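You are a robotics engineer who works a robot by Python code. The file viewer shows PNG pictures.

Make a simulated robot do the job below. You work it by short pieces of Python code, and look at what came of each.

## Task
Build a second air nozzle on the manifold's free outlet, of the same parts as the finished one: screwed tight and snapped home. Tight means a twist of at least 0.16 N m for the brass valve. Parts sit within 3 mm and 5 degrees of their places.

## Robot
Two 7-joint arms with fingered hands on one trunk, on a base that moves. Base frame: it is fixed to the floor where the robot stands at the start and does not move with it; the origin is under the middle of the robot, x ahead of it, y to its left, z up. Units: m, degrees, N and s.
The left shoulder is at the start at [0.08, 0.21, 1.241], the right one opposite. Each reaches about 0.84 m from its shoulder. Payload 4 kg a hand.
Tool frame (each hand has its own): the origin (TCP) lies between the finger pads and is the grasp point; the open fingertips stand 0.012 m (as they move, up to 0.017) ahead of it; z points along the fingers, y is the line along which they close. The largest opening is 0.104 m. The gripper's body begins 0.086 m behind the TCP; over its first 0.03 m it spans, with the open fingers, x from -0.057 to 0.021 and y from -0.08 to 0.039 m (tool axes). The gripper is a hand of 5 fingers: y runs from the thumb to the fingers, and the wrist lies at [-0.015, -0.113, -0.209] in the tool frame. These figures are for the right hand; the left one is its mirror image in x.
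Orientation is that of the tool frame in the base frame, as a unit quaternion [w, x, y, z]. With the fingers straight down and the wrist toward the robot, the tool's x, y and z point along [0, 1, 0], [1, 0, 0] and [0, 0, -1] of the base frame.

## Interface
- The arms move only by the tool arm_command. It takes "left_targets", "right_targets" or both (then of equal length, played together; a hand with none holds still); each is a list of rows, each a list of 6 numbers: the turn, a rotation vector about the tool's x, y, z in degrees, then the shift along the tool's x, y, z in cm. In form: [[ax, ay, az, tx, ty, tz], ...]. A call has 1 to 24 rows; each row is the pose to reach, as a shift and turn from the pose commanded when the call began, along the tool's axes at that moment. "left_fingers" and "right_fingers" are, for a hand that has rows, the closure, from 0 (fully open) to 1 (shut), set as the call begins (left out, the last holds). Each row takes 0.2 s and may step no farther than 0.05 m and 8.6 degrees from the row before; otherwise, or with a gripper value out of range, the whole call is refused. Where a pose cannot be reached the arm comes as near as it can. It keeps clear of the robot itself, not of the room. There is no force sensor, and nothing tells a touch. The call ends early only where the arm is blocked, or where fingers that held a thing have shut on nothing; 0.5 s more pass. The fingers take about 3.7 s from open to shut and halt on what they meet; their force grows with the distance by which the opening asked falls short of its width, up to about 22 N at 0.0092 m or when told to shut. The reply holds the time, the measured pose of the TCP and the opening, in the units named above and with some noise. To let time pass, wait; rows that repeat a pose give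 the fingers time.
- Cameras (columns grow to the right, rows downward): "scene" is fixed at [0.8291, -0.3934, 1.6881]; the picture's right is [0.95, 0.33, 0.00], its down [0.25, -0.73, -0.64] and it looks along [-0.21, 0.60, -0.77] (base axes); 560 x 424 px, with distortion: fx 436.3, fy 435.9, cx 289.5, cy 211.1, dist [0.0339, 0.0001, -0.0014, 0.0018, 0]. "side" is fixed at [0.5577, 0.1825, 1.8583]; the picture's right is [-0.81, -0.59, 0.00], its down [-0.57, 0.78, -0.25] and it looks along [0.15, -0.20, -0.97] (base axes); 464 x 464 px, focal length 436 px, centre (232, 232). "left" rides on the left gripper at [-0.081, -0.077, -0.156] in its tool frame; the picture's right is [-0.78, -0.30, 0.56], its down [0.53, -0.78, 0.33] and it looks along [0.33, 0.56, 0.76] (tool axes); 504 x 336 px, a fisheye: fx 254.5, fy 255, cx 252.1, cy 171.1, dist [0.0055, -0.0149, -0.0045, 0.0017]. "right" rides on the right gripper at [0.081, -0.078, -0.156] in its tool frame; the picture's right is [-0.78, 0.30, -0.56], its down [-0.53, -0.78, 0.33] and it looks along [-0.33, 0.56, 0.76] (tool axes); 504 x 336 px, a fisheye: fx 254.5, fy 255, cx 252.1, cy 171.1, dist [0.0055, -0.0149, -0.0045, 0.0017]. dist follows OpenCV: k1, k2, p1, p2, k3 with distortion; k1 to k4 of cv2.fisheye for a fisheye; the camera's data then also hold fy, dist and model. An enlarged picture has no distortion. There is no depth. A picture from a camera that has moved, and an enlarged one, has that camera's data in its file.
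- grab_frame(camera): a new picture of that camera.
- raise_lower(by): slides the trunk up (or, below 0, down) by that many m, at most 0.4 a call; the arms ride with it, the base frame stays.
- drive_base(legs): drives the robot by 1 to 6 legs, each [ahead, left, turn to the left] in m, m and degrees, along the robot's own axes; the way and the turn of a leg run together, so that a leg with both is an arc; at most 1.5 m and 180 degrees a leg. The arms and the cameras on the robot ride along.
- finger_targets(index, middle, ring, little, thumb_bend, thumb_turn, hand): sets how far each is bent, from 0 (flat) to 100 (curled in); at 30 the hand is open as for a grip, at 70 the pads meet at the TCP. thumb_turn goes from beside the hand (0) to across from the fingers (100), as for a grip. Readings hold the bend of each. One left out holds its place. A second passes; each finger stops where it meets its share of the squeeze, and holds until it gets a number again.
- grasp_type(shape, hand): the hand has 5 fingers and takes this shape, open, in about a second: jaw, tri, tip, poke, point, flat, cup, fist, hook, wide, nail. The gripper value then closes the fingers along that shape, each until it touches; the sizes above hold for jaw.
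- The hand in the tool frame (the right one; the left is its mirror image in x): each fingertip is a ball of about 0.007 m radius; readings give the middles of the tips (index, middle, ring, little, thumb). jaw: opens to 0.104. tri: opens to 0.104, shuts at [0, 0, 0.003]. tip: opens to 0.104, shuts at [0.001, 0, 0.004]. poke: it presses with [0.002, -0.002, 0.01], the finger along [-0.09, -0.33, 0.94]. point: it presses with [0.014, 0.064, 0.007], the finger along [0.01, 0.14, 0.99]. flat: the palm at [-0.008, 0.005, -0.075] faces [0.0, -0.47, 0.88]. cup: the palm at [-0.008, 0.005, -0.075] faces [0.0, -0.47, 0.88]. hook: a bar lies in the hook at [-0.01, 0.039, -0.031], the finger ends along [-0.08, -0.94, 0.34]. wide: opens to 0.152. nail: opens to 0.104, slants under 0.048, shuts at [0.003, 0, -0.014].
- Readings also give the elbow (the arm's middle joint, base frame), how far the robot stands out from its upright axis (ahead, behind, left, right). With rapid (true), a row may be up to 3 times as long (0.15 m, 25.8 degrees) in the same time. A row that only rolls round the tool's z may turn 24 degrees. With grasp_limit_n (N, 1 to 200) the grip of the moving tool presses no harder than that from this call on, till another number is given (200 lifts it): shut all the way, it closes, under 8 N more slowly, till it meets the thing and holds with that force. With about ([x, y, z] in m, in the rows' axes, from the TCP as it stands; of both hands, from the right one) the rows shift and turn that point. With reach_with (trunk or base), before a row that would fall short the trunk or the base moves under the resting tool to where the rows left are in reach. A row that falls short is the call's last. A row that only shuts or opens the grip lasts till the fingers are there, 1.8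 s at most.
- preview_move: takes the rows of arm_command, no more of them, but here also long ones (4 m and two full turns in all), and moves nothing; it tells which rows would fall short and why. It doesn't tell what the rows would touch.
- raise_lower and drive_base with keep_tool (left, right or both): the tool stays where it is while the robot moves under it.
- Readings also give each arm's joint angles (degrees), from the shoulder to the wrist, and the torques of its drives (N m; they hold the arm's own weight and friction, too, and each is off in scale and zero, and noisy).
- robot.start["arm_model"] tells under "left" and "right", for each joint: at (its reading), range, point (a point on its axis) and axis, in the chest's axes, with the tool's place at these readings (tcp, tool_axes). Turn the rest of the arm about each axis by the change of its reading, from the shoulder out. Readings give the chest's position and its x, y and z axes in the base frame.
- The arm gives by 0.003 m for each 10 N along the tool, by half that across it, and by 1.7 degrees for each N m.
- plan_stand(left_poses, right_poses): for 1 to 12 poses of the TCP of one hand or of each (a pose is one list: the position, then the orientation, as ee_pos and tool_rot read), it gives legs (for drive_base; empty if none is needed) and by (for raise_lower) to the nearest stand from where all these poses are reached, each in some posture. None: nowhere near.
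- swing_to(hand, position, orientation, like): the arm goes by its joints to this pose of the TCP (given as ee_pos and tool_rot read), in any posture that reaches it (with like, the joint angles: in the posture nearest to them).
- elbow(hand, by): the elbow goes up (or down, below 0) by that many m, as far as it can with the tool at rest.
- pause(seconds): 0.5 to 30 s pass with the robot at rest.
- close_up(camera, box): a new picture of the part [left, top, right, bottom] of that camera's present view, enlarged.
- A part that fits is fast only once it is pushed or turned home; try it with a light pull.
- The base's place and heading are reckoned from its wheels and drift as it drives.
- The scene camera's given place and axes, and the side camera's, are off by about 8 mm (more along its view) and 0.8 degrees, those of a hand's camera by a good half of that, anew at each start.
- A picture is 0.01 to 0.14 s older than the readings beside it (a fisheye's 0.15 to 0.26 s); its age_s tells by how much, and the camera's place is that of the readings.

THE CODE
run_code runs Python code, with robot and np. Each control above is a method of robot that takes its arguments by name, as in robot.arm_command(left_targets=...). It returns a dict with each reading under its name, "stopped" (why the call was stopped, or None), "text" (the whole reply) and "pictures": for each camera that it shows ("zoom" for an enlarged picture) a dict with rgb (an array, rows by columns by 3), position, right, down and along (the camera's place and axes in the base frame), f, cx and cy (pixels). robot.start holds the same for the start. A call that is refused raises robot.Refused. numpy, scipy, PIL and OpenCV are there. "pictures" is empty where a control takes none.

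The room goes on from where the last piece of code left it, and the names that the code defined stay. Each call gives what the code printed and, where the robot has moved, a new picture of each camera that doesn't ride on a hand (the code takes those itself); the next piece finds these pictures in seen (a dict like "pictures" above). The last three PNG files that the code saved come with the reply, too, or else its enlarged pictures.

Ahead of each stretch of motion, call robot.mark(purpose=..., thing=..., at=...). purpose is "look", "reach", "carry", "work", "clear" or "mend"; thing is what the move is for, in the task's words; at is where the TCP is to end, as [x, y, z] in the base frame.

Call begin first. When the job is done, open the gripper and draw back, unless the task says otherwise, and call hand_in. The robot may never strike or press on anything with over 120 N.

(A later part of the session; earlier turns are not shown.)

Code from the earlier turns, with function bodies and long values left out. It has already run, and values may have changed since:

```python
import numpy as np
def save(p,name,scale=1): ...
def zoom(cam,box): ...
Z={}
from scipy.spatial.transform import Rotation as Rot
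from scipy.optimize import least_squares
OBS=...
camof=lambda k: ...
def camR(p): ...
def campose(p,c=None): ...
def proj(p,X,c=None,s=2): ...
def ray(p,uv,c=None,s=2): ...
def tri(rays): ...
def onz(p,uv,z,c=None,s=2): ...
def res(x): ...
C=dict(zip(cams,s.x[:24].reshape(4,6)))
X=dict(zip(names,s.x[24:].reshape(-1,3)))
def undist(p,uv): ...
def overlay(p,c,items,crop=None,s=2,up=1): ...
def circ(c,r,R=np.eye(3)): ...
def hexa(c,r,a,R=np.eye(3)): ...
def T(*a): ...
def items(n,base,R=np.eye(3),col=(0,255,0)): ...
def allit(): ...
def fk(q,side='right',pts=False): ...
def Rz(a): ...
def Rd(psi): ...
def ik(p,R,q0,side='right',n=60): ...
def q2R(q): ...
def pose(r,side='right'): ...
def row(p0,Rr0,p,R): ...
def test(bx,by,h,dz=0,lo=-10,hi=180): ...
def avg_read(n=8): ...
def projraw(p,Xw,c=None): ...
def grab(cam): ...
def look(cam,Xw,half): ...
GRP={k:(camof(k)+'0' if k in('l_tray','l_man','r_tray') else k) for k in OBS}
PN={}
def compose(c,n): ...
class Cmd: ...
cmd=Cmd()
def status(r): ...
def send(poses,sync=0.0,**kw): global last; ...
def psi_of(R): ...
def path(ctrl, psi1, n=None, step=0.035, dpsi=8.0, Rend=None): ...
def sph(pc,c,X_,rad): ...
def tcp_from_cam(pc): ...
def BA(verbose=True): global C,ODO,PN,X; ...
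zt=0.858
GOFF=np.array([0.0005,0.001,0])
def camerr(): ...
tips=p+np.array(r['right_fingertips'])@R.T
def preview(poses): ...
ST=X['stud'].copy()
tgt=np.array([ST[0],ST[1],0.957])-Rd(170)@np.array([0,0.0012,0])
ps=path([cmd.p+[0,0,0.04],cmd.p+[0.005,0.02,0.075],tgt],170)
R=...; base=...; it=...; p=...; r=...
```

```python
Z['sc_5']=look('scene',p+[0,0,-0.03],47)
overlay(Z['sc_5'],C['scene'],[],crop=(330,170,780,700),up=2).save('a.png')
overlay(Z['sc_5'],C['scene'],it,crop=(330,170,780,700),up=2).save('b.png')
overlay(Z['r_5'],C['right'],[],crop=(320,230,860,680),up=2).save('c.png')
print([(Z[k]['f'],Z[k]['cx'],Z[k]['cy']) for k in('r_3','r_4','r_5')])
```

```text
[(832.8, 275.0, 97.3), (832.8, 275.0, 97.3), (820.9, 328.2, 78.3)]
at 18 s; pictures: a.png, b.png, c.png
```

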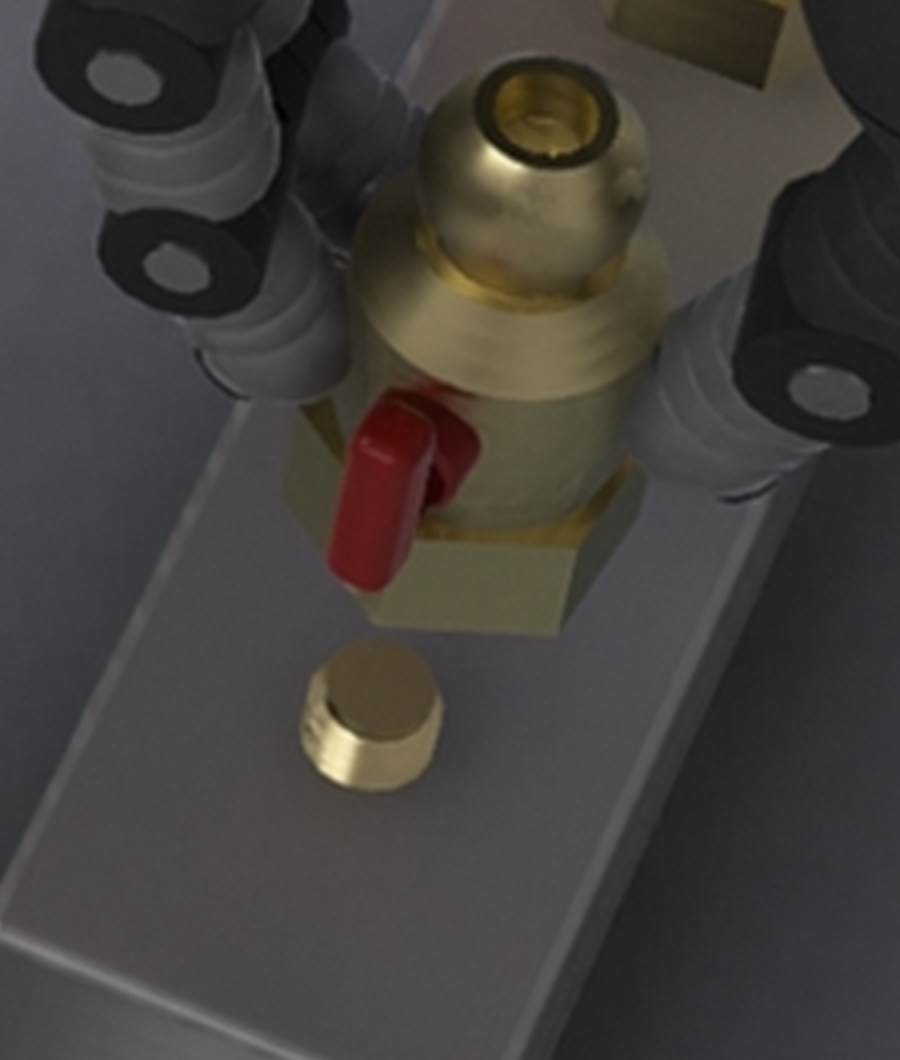

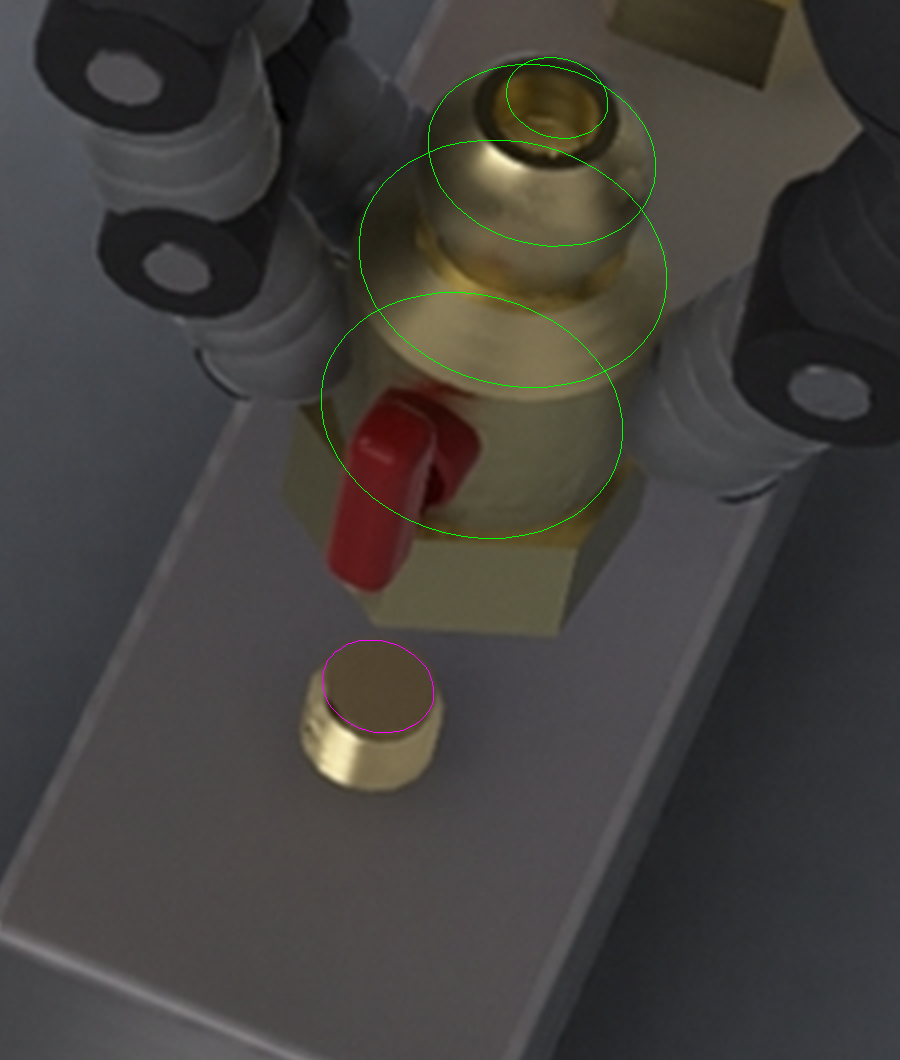

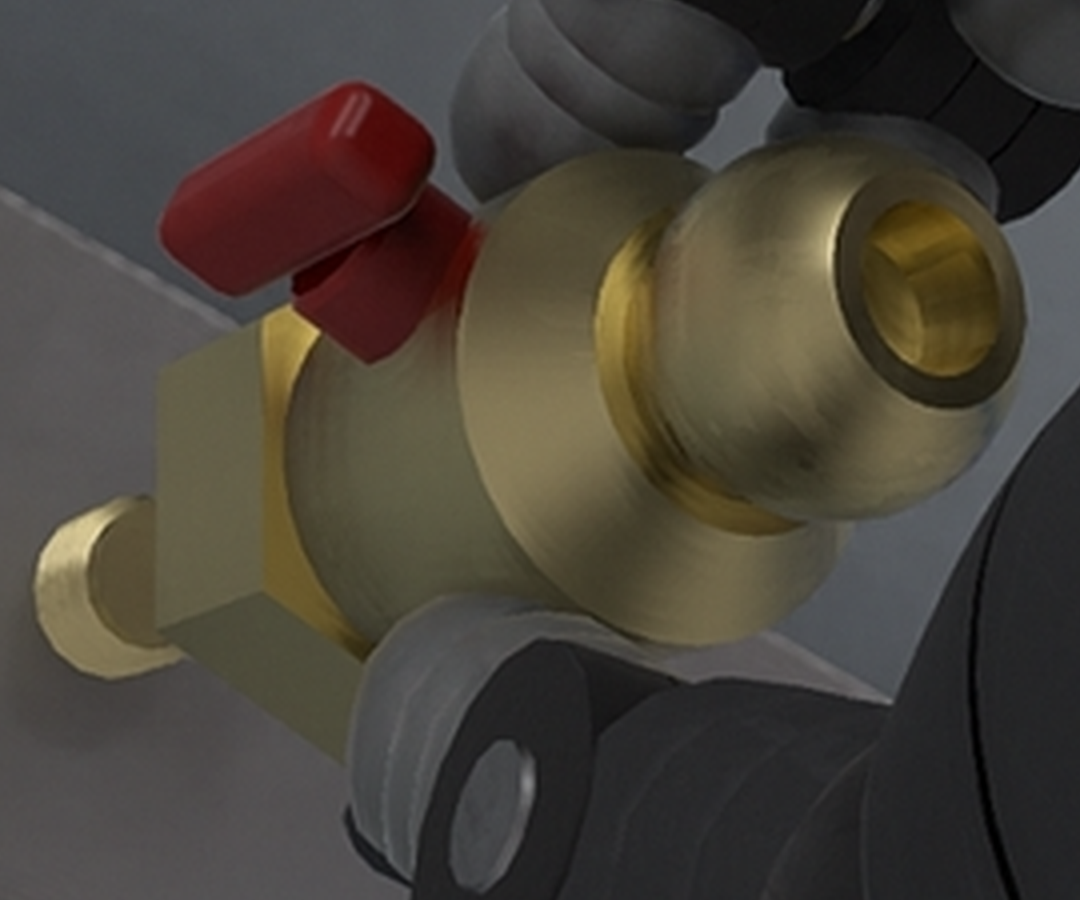

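```python
def vmodel(g):
    M={'hole':np.array([0,0,g[0]])}
    for i in range(6):
        a=np.radians(60*i)
        M['c%db'%i]=np.array([g[1]*np.cos(a),g[1]*np.sin(a),0]); M['c%dt'%i]=M['c%db'%i]+[0,0,g[2]]
    return M
OBS['r_3']=dict(valve=(686,436),pv=(309,700),tip=(926,173))
OBS['r_5']=dict(stud=(397,518),bolt=(27,413),mNR=(233,284))
BA()
def cc(k): return C[camof(k)]+(PN.get(GRP.get(k,k),0) if camof(k) in('left','right') else 0)
O0={'r_3':dict(hole=(686,436),c0b=(298,463),c0t=(349,437),c1b=(297,595),c1t=(350,579),c2b=(401,670)),
'sc_v':dict(hole=(459,213),c3b=(410,447),c4b=(497,432),c2b=(346,385),c3t=(412,412),c4t=(502,397)),'r_tray':dict(hole=(385,317)),'sd_v':dict(hole=(365,612))}
def f(x):
    M=vmodel(x[4:]); return np.concatenate([proj(Z[k],x[:3]+Rz(x[3])@M[n],cc(k))-uv for k,v in O0.items() for n,uv in v.items()])
s=least_squares(f,[.786,.004,.858,89,.0575,.015,.012],x_scale=[1e-3]*3+[1]+[1e-3]*3); print(s.x,s.fun.round(1)); VG=s.x[4:]
def fitvalve(O,b0,az,upright=False):
    M=vmodel(VG)
    def f(x):
        R=Rot.from_rotvec([x[3],x[4],0],degrees=True).as_matrix()@Rz(x[5])
        return np.concatenate([proj(Z[k],x[:3]+R@M[n],cc(k))-uv for k,v in O.items() for n,uv in v.items()]+[x[3:5]*(100 if upright else 0.01)])
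    s=least_squares(f,[*b0,0,0,az],x_scale=[1e-3]*3+[1]*3); print('valve',s.x,'sd',np.sqrt(np.diag(np.linalg.inv(s.jac.T@s.jac))),s.fun.round(1)); return s.x
O5={'r_5':dict(hole=(785.5,374),c0b=(399,415.5),c0t=(450.5,390),c1b=(398.5,545),c1t=(452,526)),
'sc_5':dict(hole=(603,226.5),c0b=(516.5,482),c1b=(609,487.5),c1t=(618.5,444),c5b=(470,416),c5t=(479.5,372.5))}
v5=fitvalve(O5,base,255)
print('stud by scene',onz(Z['sc_5'],(520.5,515),X['stud'][2],cc('sc_5')),'by hand',onz(Z['r_5'],(397,518),X['stud'][2],cc('r_5')))
print('in tool',R.T@(v5[:3]-p))
```

```text
rms 0.5748917395352121 2.22728143270092 odo [0.0016 0.0011 0.0017]
scene [-3.6417  1.3841 -4.8092] [0.0372 0.0682 0.7587]
side [ 2.9321 -0.6912 -2.6182] [0.3813 0.678  0.3373]
left [-3.7894  6.8925 -7.4739] [-0.6409 -0.1277  0.0341]
right [1.6551 1.1296 7.1426] [-0.0438  0.1893 -0.161 ]
l_1 [-0.  -0.  -0.3] [ 0.01  0.02 -0.08]
left0 [-0.1  0.3  0.1] [-0.07 -0.03  0.08]
r2 [-0.4  0.1  0.7] [-0.04 -0.05 -0.03]
r_1 [-0.  -0.4  0.5] [ 0.15  0.06 -0.01]
r_3 [ 0.1  0.2 -0.8] [-0.12  0.01  0.06]
r_5 [ 0.1  0.  -0.5] [-0.01 -0.03 -0.03]
right0 [0.2 0.1 0.2] [ 0.02  0.03 -0.  ]
A [0.7237 0.0591 0.8571] [0.0006 0.0006 0.0012]
B [0.8958 0.032  0.8571] [0.0007 0.0006 0.0012]
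fin [0.8518 0.2577 1.0699] [0.0009 0.0008 0.0011]
hose [ 0.8328 -0.0792  0.938 ] [0.0007 0.0006 0.001 ]
mNR [0.8082 0.1293 0.8861] [0.0006 0.0005 0.0011]
red [ 0.756  -0.1322  0.8983] [0.0008 0.0007 0.001 ]
stud [0.836  0.1589 0.8959] [0.0006 0.0005 0.001 ]
tip [ 0.8464 -0.0205  0.9054] [0.0006 0.0005 0.001 ]
valve [0.7858 0.0045 0.9154] [0.0005 0.0005 0.001 ]
F_i2 [-0.1555 -0.3486  0.0435]
F_m2 [ 0.0561 -0.0212  0.1715]
F_t2 [-0.4247  0.7766 -0.2715]
[ 0.7858  0.0049  0.8592 88.7728  0.0566  0.0157  0.0132] [ 0.  -3.8  0.2  0.7  1.1  2.2  0.2  1.4  0.7 -0.6 -1.  -1.9 -0.5 -1.7 -2.7  0.9  0.5 -0.1 -2.9 -2.9  0.9  1.6  2.1  0.5  1.1  6.5 -1.3  1. ]
valve [  0.8385   0.1567   0.9296  -0.4578  -1.5466 253.4032] sd [0.0001 0.0001 0.0002 0.1527 0.1598 0.3543] [-2.   0.5 -0.3  0.2  0.2 -0.8 -1.2  1.2 -1.1 -0.1 -0.2 -2.9  1.  -0.4 -0.4 -0.9  0.6 -1.5 -0.7 -0.3 -1.5 -1.1 -0.  -0. ]
stud by scene [0.8363 0.1587 0.8959] by hand [0.8361 0.1588 0.8959]
in tool [0.0012 0.0007 0.0277]
at 18 s; pictures: none, as the robot has not moved
```

```python
cmd.p=cmd.p+[0.0012,0.0005,0]; cmd.R=Rot.from_rotvec([-0.05,-0.18,-0.27],degrees=True).as_matrix()@cmd.R
ST=np.array([0.8362,0.1588,0.8959])
def sethold(v):
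    global Hp,HR
    Rv=Rot.from_rotvec([v[3],v[4],0],degrees=True).as_matrix()@Rz(v[5])
    Hp=cmd.R.T@(v[:3]-cmd.p); HR=cmd.R.T@Rv
def held(b,az):
    R=Rz(az)@HR.T; return np.array(b)-R@Hp,R
def topose(pR,n=None,step=0.02):
    return path([pR[0]],psi_of(pR[1]),n=n,step=step,Rend=pR[1])
sethold(v5)
AZ=247
ps=topose(held(ST+[0,0,0.003],AZ),n=5)
preview(ps+[held(ST+[0,0,-0.004],AZ)]+[held(ST+[0,0,-0.005],AZ-a) for a in range(25,176,25)])
r=send(ps); p,R=camerr()
def vitems(b,az,Rt=np.eye(3)):
    b=np.array(b)
    return [(hexa(b+Rt@[0,0,h],VG[1],az,Rt),(0,255,0)) for h in(0,VG[2])]+[(circ(b+Rt@[0,0,VG[0]],0.0044,Rt),(0,255,0))]
SCBOX=[334,213,428,283]; RBOX=[160,147,300,287]
def shots(tag,it):
    Z['sc_'+tag]=zoom('scene',SCBOX); Z['r_'+tag]=zoom('right',RBOX)
    overlay(Z['sc_'+tag],C['scene'],it,crop=(330,170,780,700),up=2).save('a.png')
    overlay(Z['r_'+tag],cc('r_5'),it+[(X['bolt'],(255,0,0)),(X['mNR'],(255,0,0))]).save('b.png')
shots('6',vitems(ST+[0,0,0.003],AZ))
```

```text
right hand would fall short: row 13 (row 13: joint 7 at its end (1 is at the shoulder); short by 0.002 m and 145.0 degrees; another posture of the arm reaches the last pose; with reach_with the robot looks for a place from which the rows are in reach)
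t 19.2 stop None pos [0.8386 0.1593 0.9254] err mm [ 1.1 -0.7 -0.9] deg [-0.09  0.17  0.25] open 0.0204 
  q [-24.8, 70.4, 78.8, 18.0, -58.1, -110.2, -156.3] tau [0.51, 14.87, -0.04, 2.23, 0.29, -0.96, 0.0] chest 1.3108
  cam tcp [0.835  0.1587 0.927 ] err mm [-2.5 -1.3  0.7] deg [-0.1   0.17  0.3 ]
at 19 s; pictures: scene, side, a.png, b.png
```

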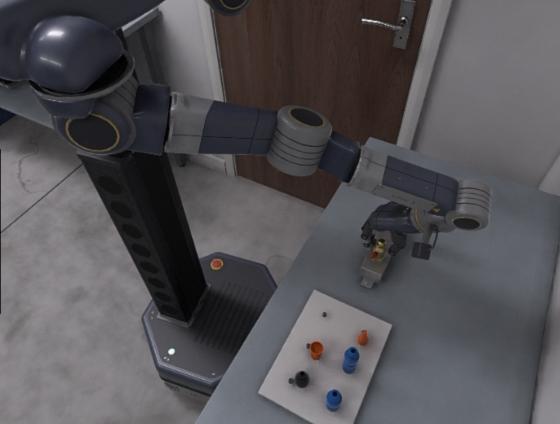

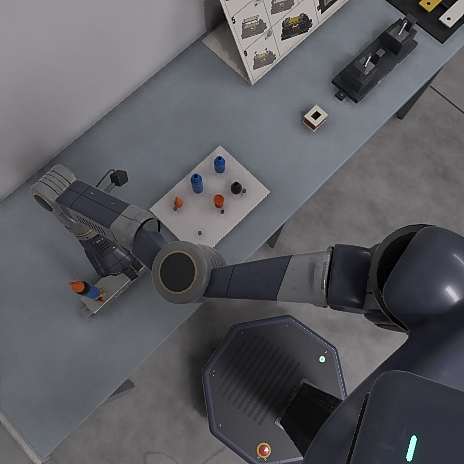

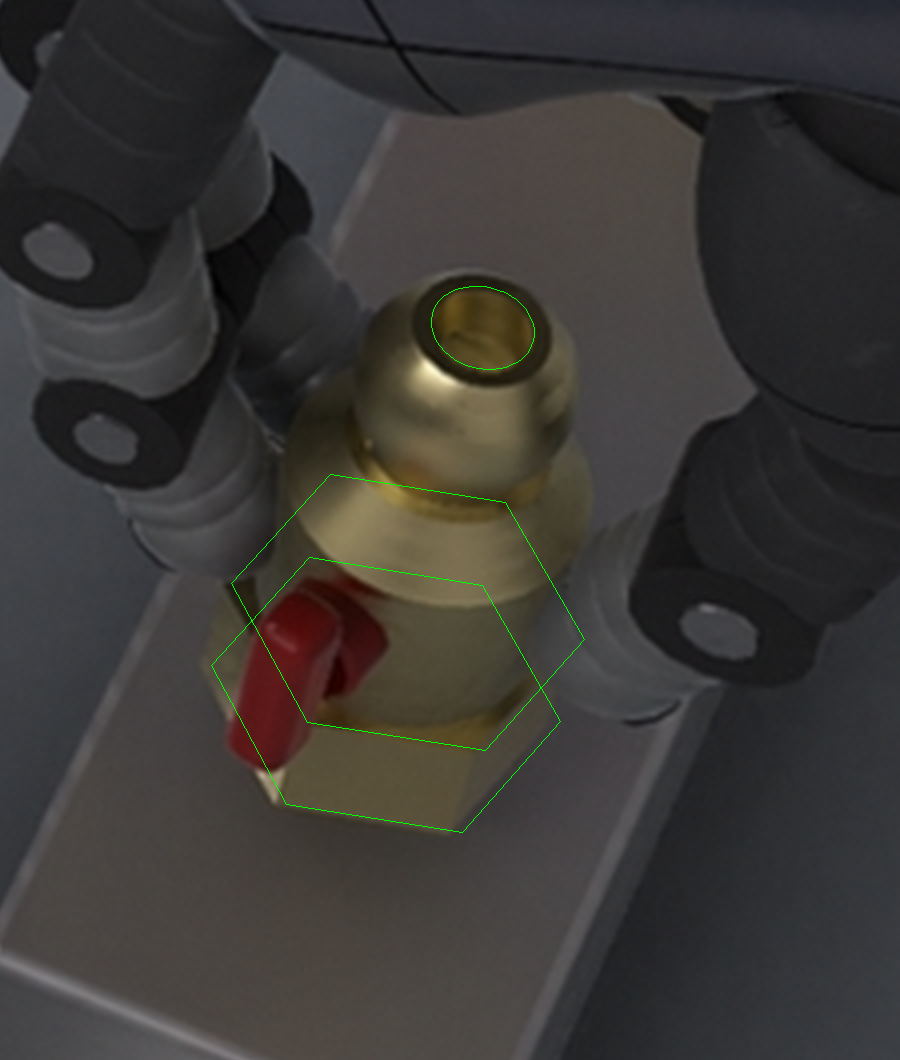

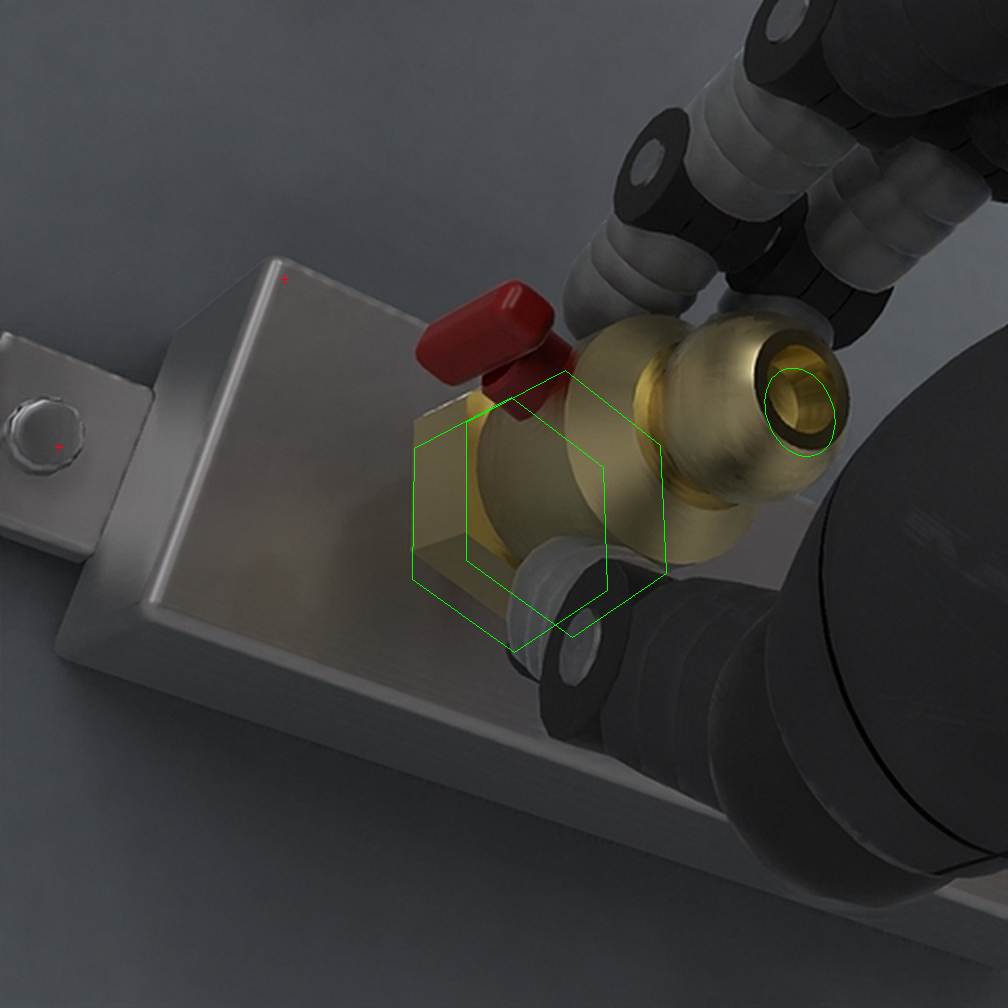

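```python
def refine(k,obs):
    def f(n):
        return np.concatenate([(proj(Z[k],X[a],C[camof(k)]+n)-uv)/1.5 for a,uv in obs.items()]+[n/np.array([.0013]*3+[.002]*3)])
    s=least_squares(f,np.zeros(6),x_scale=1e-3); PN[k]=s.x; GRP[k]=k; print(k,(s.x[:3]*1000).round(1),np.degrees(s.x[3:]).round(2),s.fun[:-6].round(1))
# close-range versions of the manifold's highlight corners, from the view r_5
X['hNR']=onz(Z['r_5'],(233,284),X['mNR'][2],cc('r_5')); X['hFR']=onz(Z['r_5'],(87,574),X['mNR'][2],cc('r_5')); print(X['hNR'],X['hFR'],X['mFR'])
refine('r_6',dict(bolt=(45,432),hNR=(276,263),hFR=(151,606)))
cr=lambda u,v:(330+u/2,170+v/2)
O6={'r_6':dict(hole=(802,385),c0b=(415,421),c0t=(467,396),c1b=(413,551),c1t=(467,533)),
'sc_6':dict(hole=cr(482,329),c0b=cr(276,803),c1b=cr(454,832),c1t=cr(475,745),c5b=cr(203,660))}
v6=fitvalve(O6,ST,AZ); print(v6[:3]-ST)
```

```text
[0.8082 0.1291 0.8861] [0.8532 0.1222 0.8861] [0.8525 0.1219 0.887 ]
r_6 [ 1.   2.3 -0. ] [-0.01  0.06 -0.06] [ 2.  -0.9 -2.  -0.7  0.1  1.6]
valve [  0.835    0.1597   0.899   -0.2691   0.6281 247.1296] sd [0.0001 0.0001 0.0002 0.1644 0.1591 0.3813] [-3.1  1.4 -3.   0.8 -2.6  0.3 -3.2  1.7 -3.2  0.4 -1.4 -7.   0.1 -5.8 -1.  -5.6  0.8 -3.2 -1.1 -3.3 -0.   0. ]
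[-0.0012  0.0009  0.0031]
at 19 s; pictures: none, as the robot has not moved
```

```python
v=v6.copy(); v[:3]=ST+[-0.0009,0.0004,0.003]; v[3:5]=[-0.15,0.6]
sethold(v)
r=send(topose(held(ST+[0,0,0.0008],AZ),n=1)+[held(ST+[0,0,-0.001],AZ),held(ST+[0,0,-0.0025],AZ),held(ST+[0,0,-0.004],AZ)]); p,R=camerr(); print(r['right_fingertips'])
shots('7',vitems(ST+[0,0,-0.004],AZ))
```

```text
t 20.1 stop None pos [0.8378 0.1593 0.9195] err mm [-0.3 -0.3  0.2] deg [-0.18  0.11  0.13] open 0.0201 
  q [-24.9, 69.8, 78.7, 18.3, -57.7, -109.1, -156.6] tau [1.43, 14.42, -0.2, 1.69, 0.29, -0.39, 0.02] chest 1.3109
  cam tcp [0.837  0.1593 0.9196] err mm [-1.1 -0.3  0.3] deg [-0.15  0.18  0.05]
[[0.0086, 0.017, 0.0029], [-0.0094, 0.0153, 0.0042], [-0.0253, -0.0043, -0.0667], [-0.0368, -0.0064, -0.0698], [0.0002, -0.0168, 0.0024]]
at 20 s; pictures: scene, side, a.png, b.png
```

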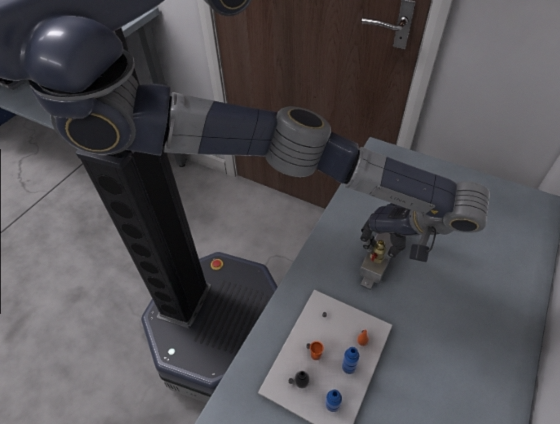

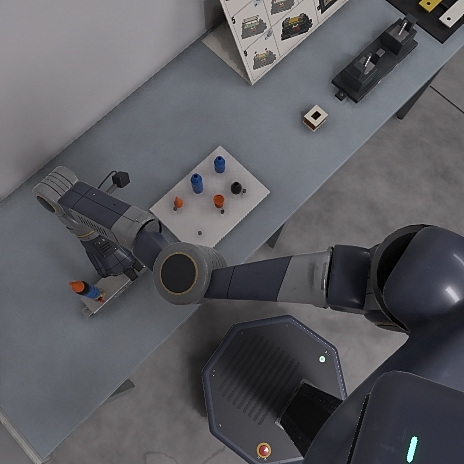

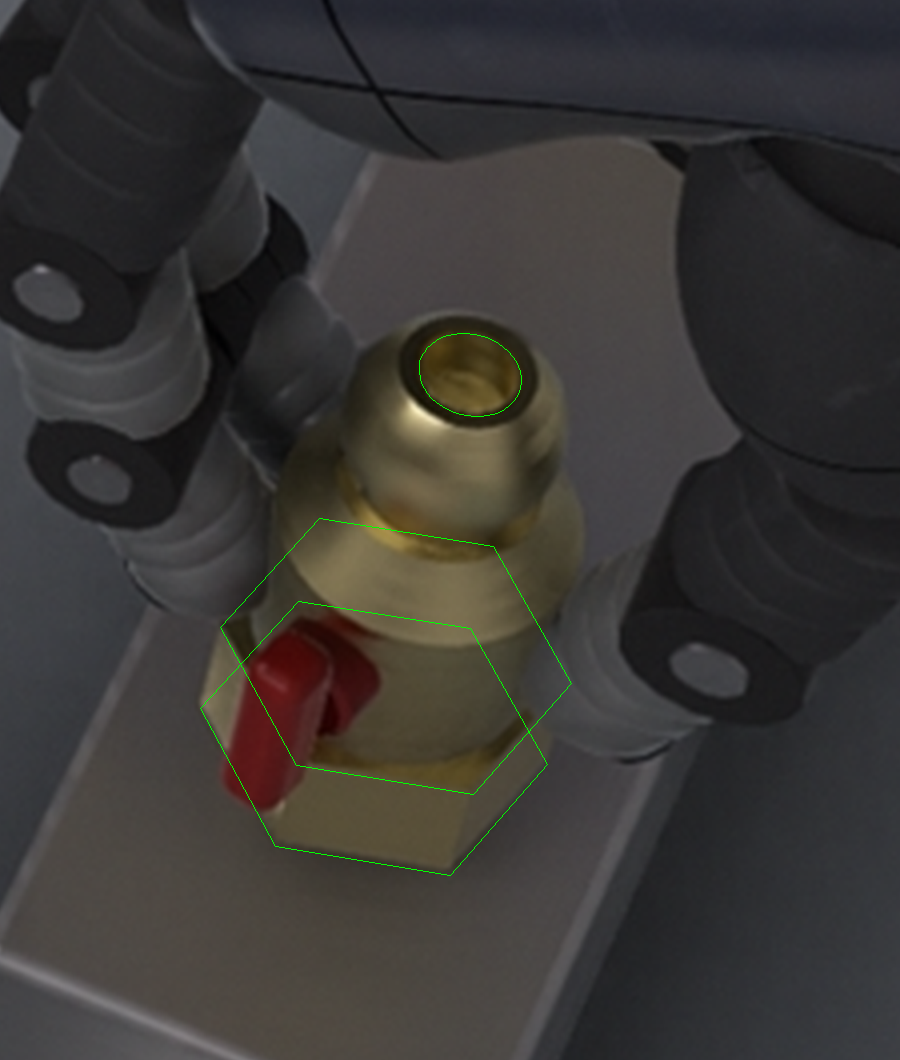

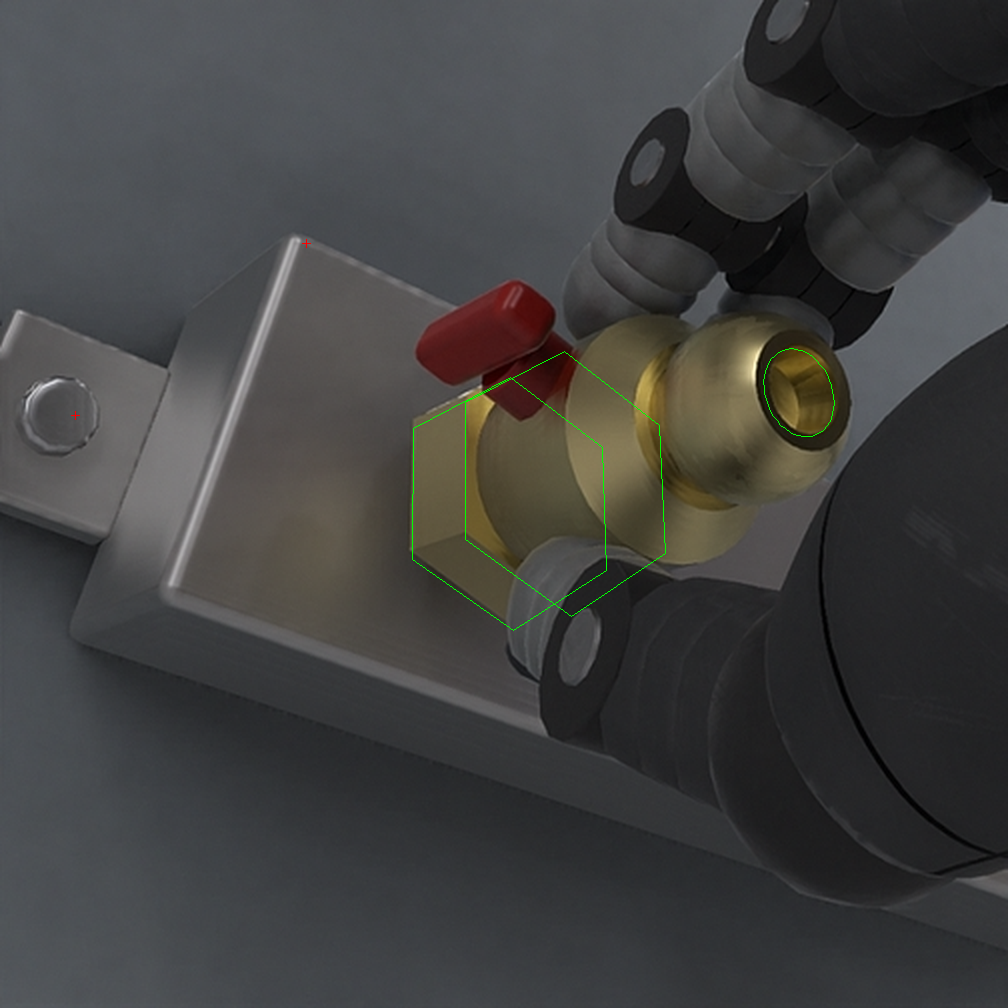

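```python
r=send([held(ST+[0,0,-0.006],AZ),held(ST+[0,0,-0.0075],AZ)]); p,R=camerr(); print(r['right_fingertips'])
shots('8',vitems(ST+[0,0,-0.004],AZ))
```

```text
t 20.8 stop None pos [0.8372 0.1581 0.9196] err mm [-0.9 -1.5  3.8] deg [-0.18  0.11  0.13] open 0.0209 
  q [-24.4, 69.8, 78.6, 17.4, -57.6, -108.8, -156.2] tau [1.46, 11.66, 0.04, 1.28, 0.02, 0.31, -0.02] chest 1.311
  cam tcp [0.8368 0.1605 0.9182] err mm [-1.3  0.9  2.4] deg [-0.02  0.09  0.07]
[[0.0086, 0.017, 0.0029], [-0.0081, 0.0149, 0.0033], [-0.0253, -0.0043, -0.0667], [-0.0368, -0.0064, -0.0698], [0.0002, -0.0168, 0.0024]]
at 21 s; pictures: scene, side, a.png, b.png
```

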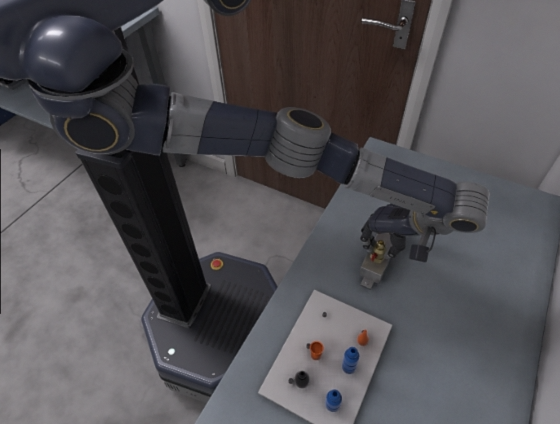

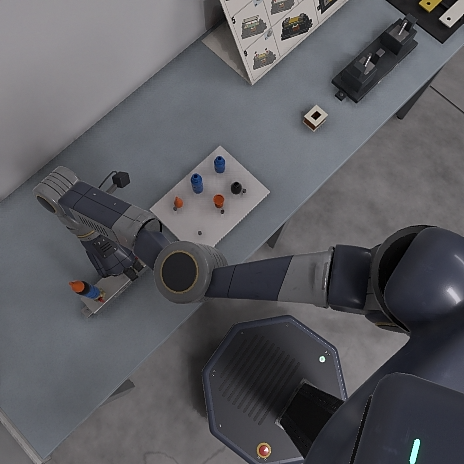

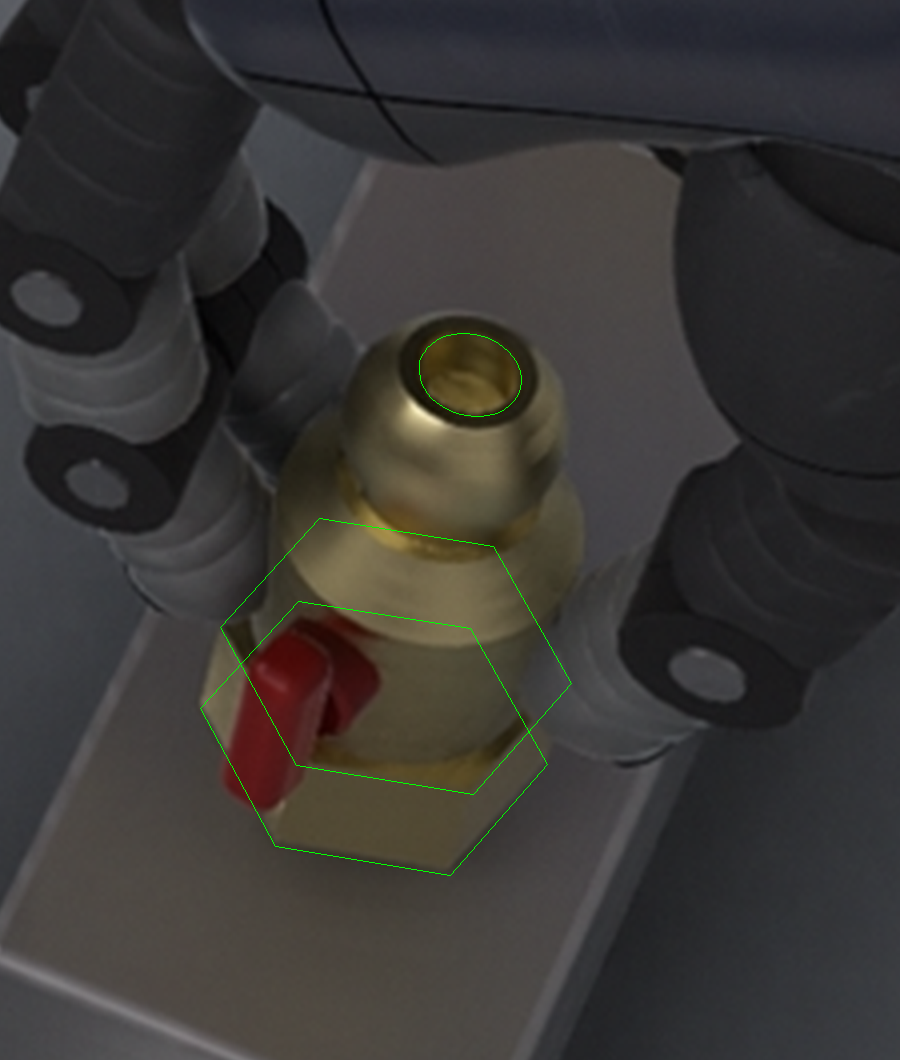

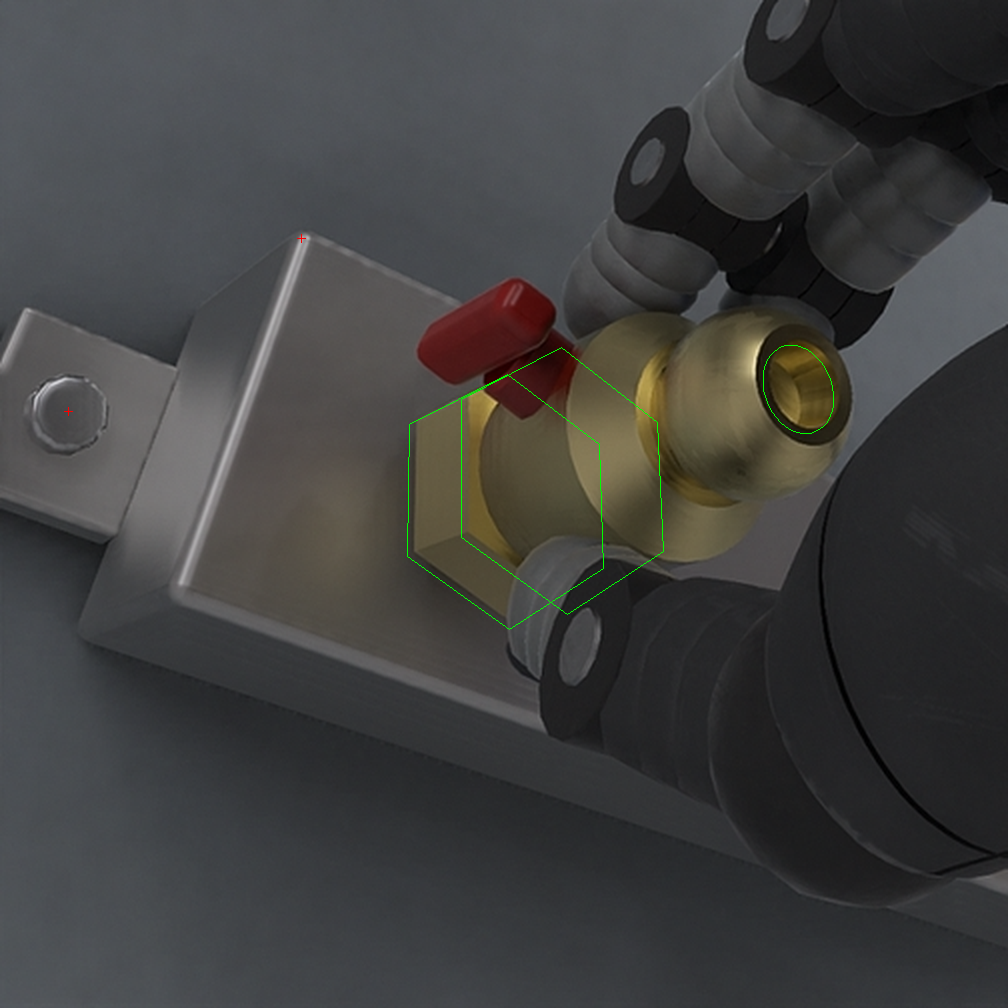

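```python
print('Hp',Hp,'at tcp',Hp+HR[:,2]*0.0275)
d=np.array([0.0012,0.0011,0])-(Hp+HR[:,2]*0.0275)*[1,1,0]
cmd.p=cmd.p-cmd.R@d; Hp=Hp+d; print(d,cmd.p)
def ease(n):
    w=np.minimum(1,np.minimum(np.arange(1,n+1),np.arange(n,0,-1))/2.0); return np.cumsum(w)/w.sum()
def turn(daz,z0,z1,rate=8.3,**kw):
    global AZ
    n=int(np.ceil(abs(daz)/rate))+1
    ps=[held(ST+[0,0,z0+(z1-z0)*u],AZ+daz*u) for u in ease(n)]
    if not preview(ps): return None
    AZ+=daz
    return send(ps,**kw)
robot.mark(purpose='work',thing='brass valve',at=[float(a) for a in held(ST+[0,0,-0.0065],AZ-175)[0]])
r=turn(-90,-0.0068,-0.0065); p,R=camerr(); print(r['right_fingertips'])
shots('9',vitems(ST+[0,0,-0.004],AZ))
SDBOX=[93,225,171,303]
Z['sd_9']=zoom('side',SDBOX); overlay(Z['sd_9'],C['side'],vitems(ST+[0,0,-0.004],AZ),crop=(230,230,700,700),up=2).save('c.png')
```

```text
Hp [0.0015 0.0012 0.0274] at tcp [ 0.0013  0.0016 -0.0001]
[-0.0001 -0.0005  0.    ] [0.8376 0.1596 0.9158]
every row is in reach
t 23.4 stop None pos [0.837  0.1571 0.9177] err mm [-0.  -0.3  0.9] deg [ 0.43 -0.16  0.59] open 0.0209 
  q [-48.4, 71.1, 106.2, 77.3, -37.6, -85.1, -116.1] tau [0.84, 9.71, -1.82, 2.07, 0.08, -0.07, 0.06] chest 1.3113
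  cam tcp [0.835  0.158  0.9196] err mm [-2.   0.6  2.8] deg [ 0.28 -0.24  0.57]
[[0.0086, 0.017, 0.0029], [-0.0086, 0.0161, 0.0042], [-0.0253, -0.0043, -0.0667], [-0.0368, -0.0064, -0.0698], [-0.0013, -0.017, 0.0026]]
at 23 s; pictures: scene, side, a.png, b.png, c.png
```

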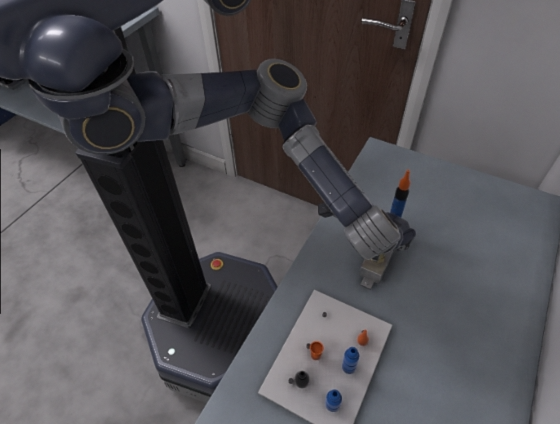

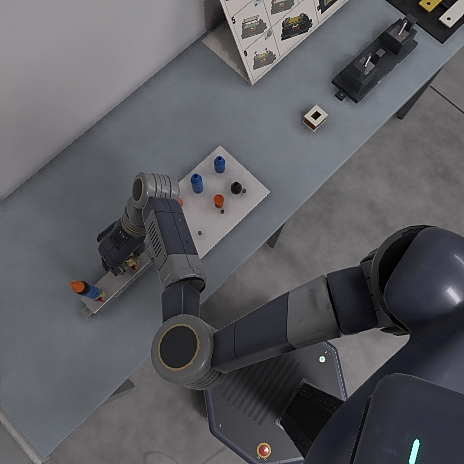

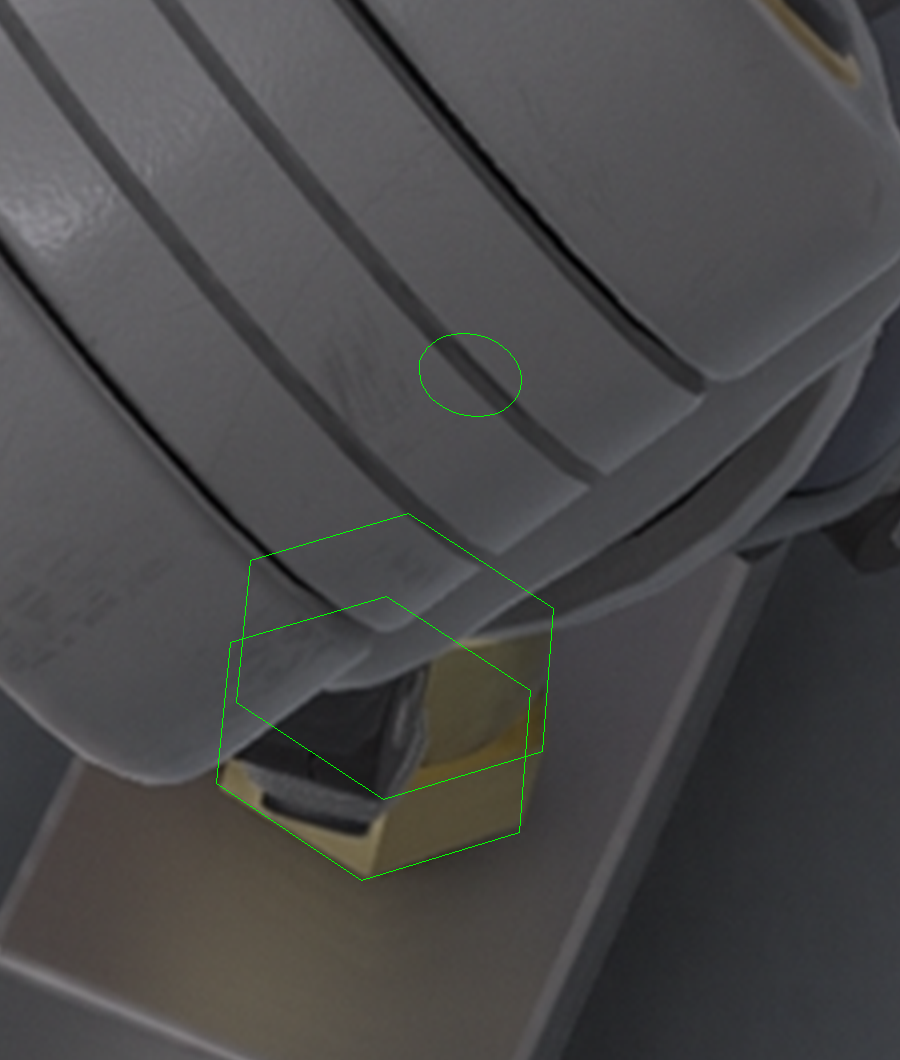

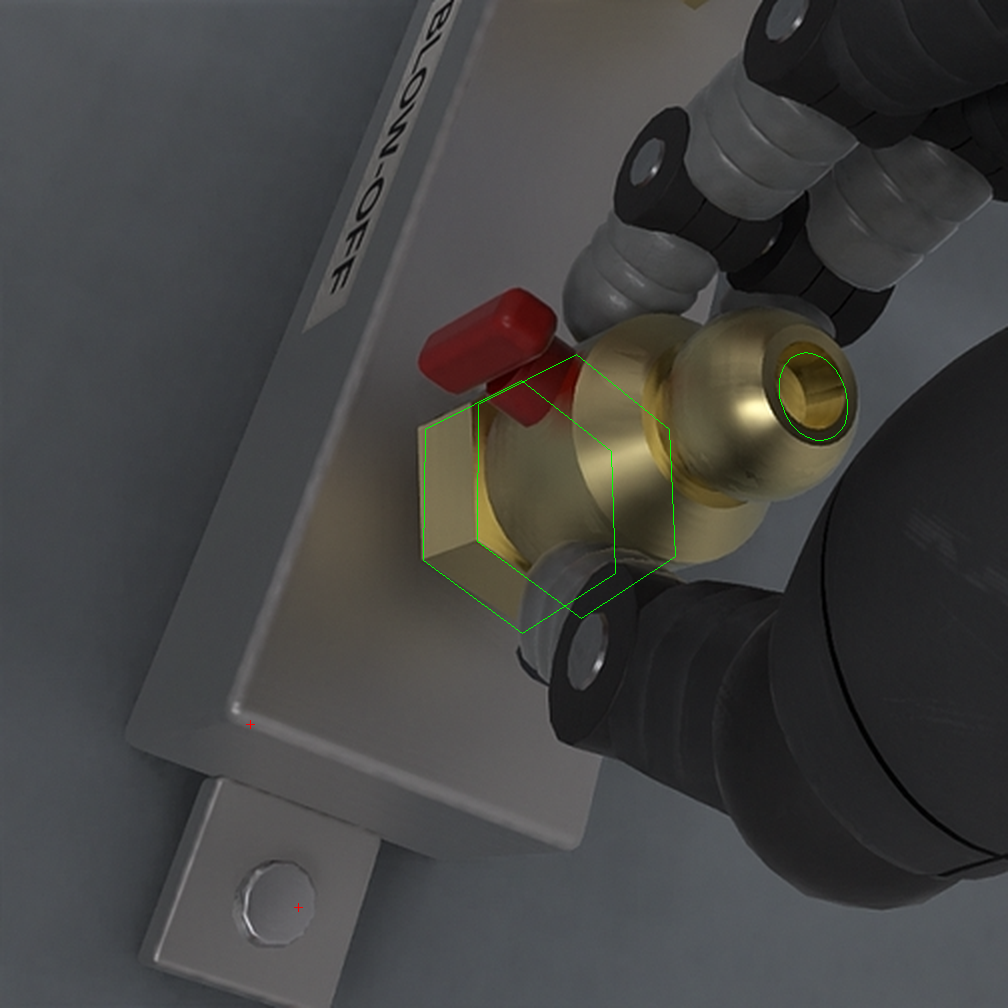

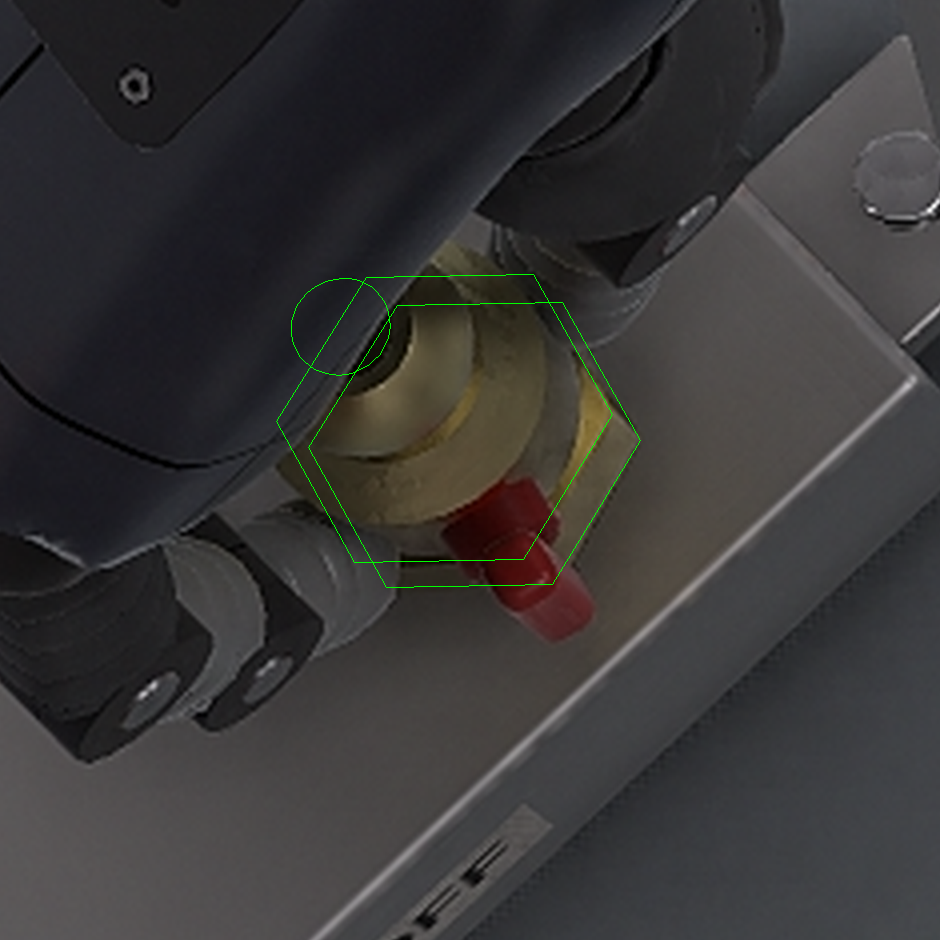

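```python
OF={'sc_fin':dict(c1b=(419,719),c2b=(492,744),c2t=(500,708),c3b=(549,714),c3t=(558,676)),'sc_out':dict(c2b=(707,82),c2t=(716,41)),
'sd_fin':dict(c1b=(543,455),c1t=(527,446)),'r_2m':dict(c1b=(493,753),c1t=(488,731),c2b=(529,738),c2t=(524,714),c0b=(435,732))}
vf=fitvalve(OF,[.852,.257,.887],171,upright=True); print(X['fin'])
r=turn(-85,-0.0065,-0.0066); p,R=camerr(); print(r['right_fingertips'])
shots('10',vitems(ST+[0,0,-0.004],AZ))
Z['l_10']=look('left',ST,42); overlay(Z['l_10'],cc('l_1'),vitems(ST+[0,0,-0.004],AZ)+[(X['mNR'],(255,0,0))],crop=(130,230,630,700),up=2).save('c.png')
```

```text
valve [  0.8519   0.2583   0.8879   0.001   -0.0002 170.77  ] sd [0.0001 0.0001 0.0002 0.01   0.01   0.4188] [-1.8 -0.6 -1.8  2.5  1.7 -0.8 -0.5 -0.5  2.5 -1.9 -1.8 -1.5  1.6 -2.6  0.8 -0.2 -2.6  0.3  0.3  0.9 -3.7 -1.4  2.2  3.6  0.6  3.8  5.   2.4  0.1 -0. ]
[0.8518 0.2577 1.0699]
every row is in reach
t 26.2 stop None pos [0.8354 0.1565 0.9186] err mm [ 0.5 -1.3  1.9] deg [ 0.13 -0.24  0.03] open 0.021 
  q [-63.1, 94.4, 137.5, 90.0, -45.9, -7.8, -58.5] tau [1.43, 9.81, -1.76, -0.06, -0.12, 0.2, 0.07] chest 1.3101
  cam tcp [0.8341 0.1597 0.9195] err mm [-0.8  1.8  2.8] deg [ 0.26 -0.07  0.05]
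[[0.0086, 0.017, 0.0029], [-0.0092, 0.0148, 0.0032], [-0.0253, -0.0043, -0.0667], [-0.0368, -0.0064, -0.0698], [0.0, -0.0172, 0.0021]]
at 26 s; pictures: scene, side, a.png, b.png, c.png
```

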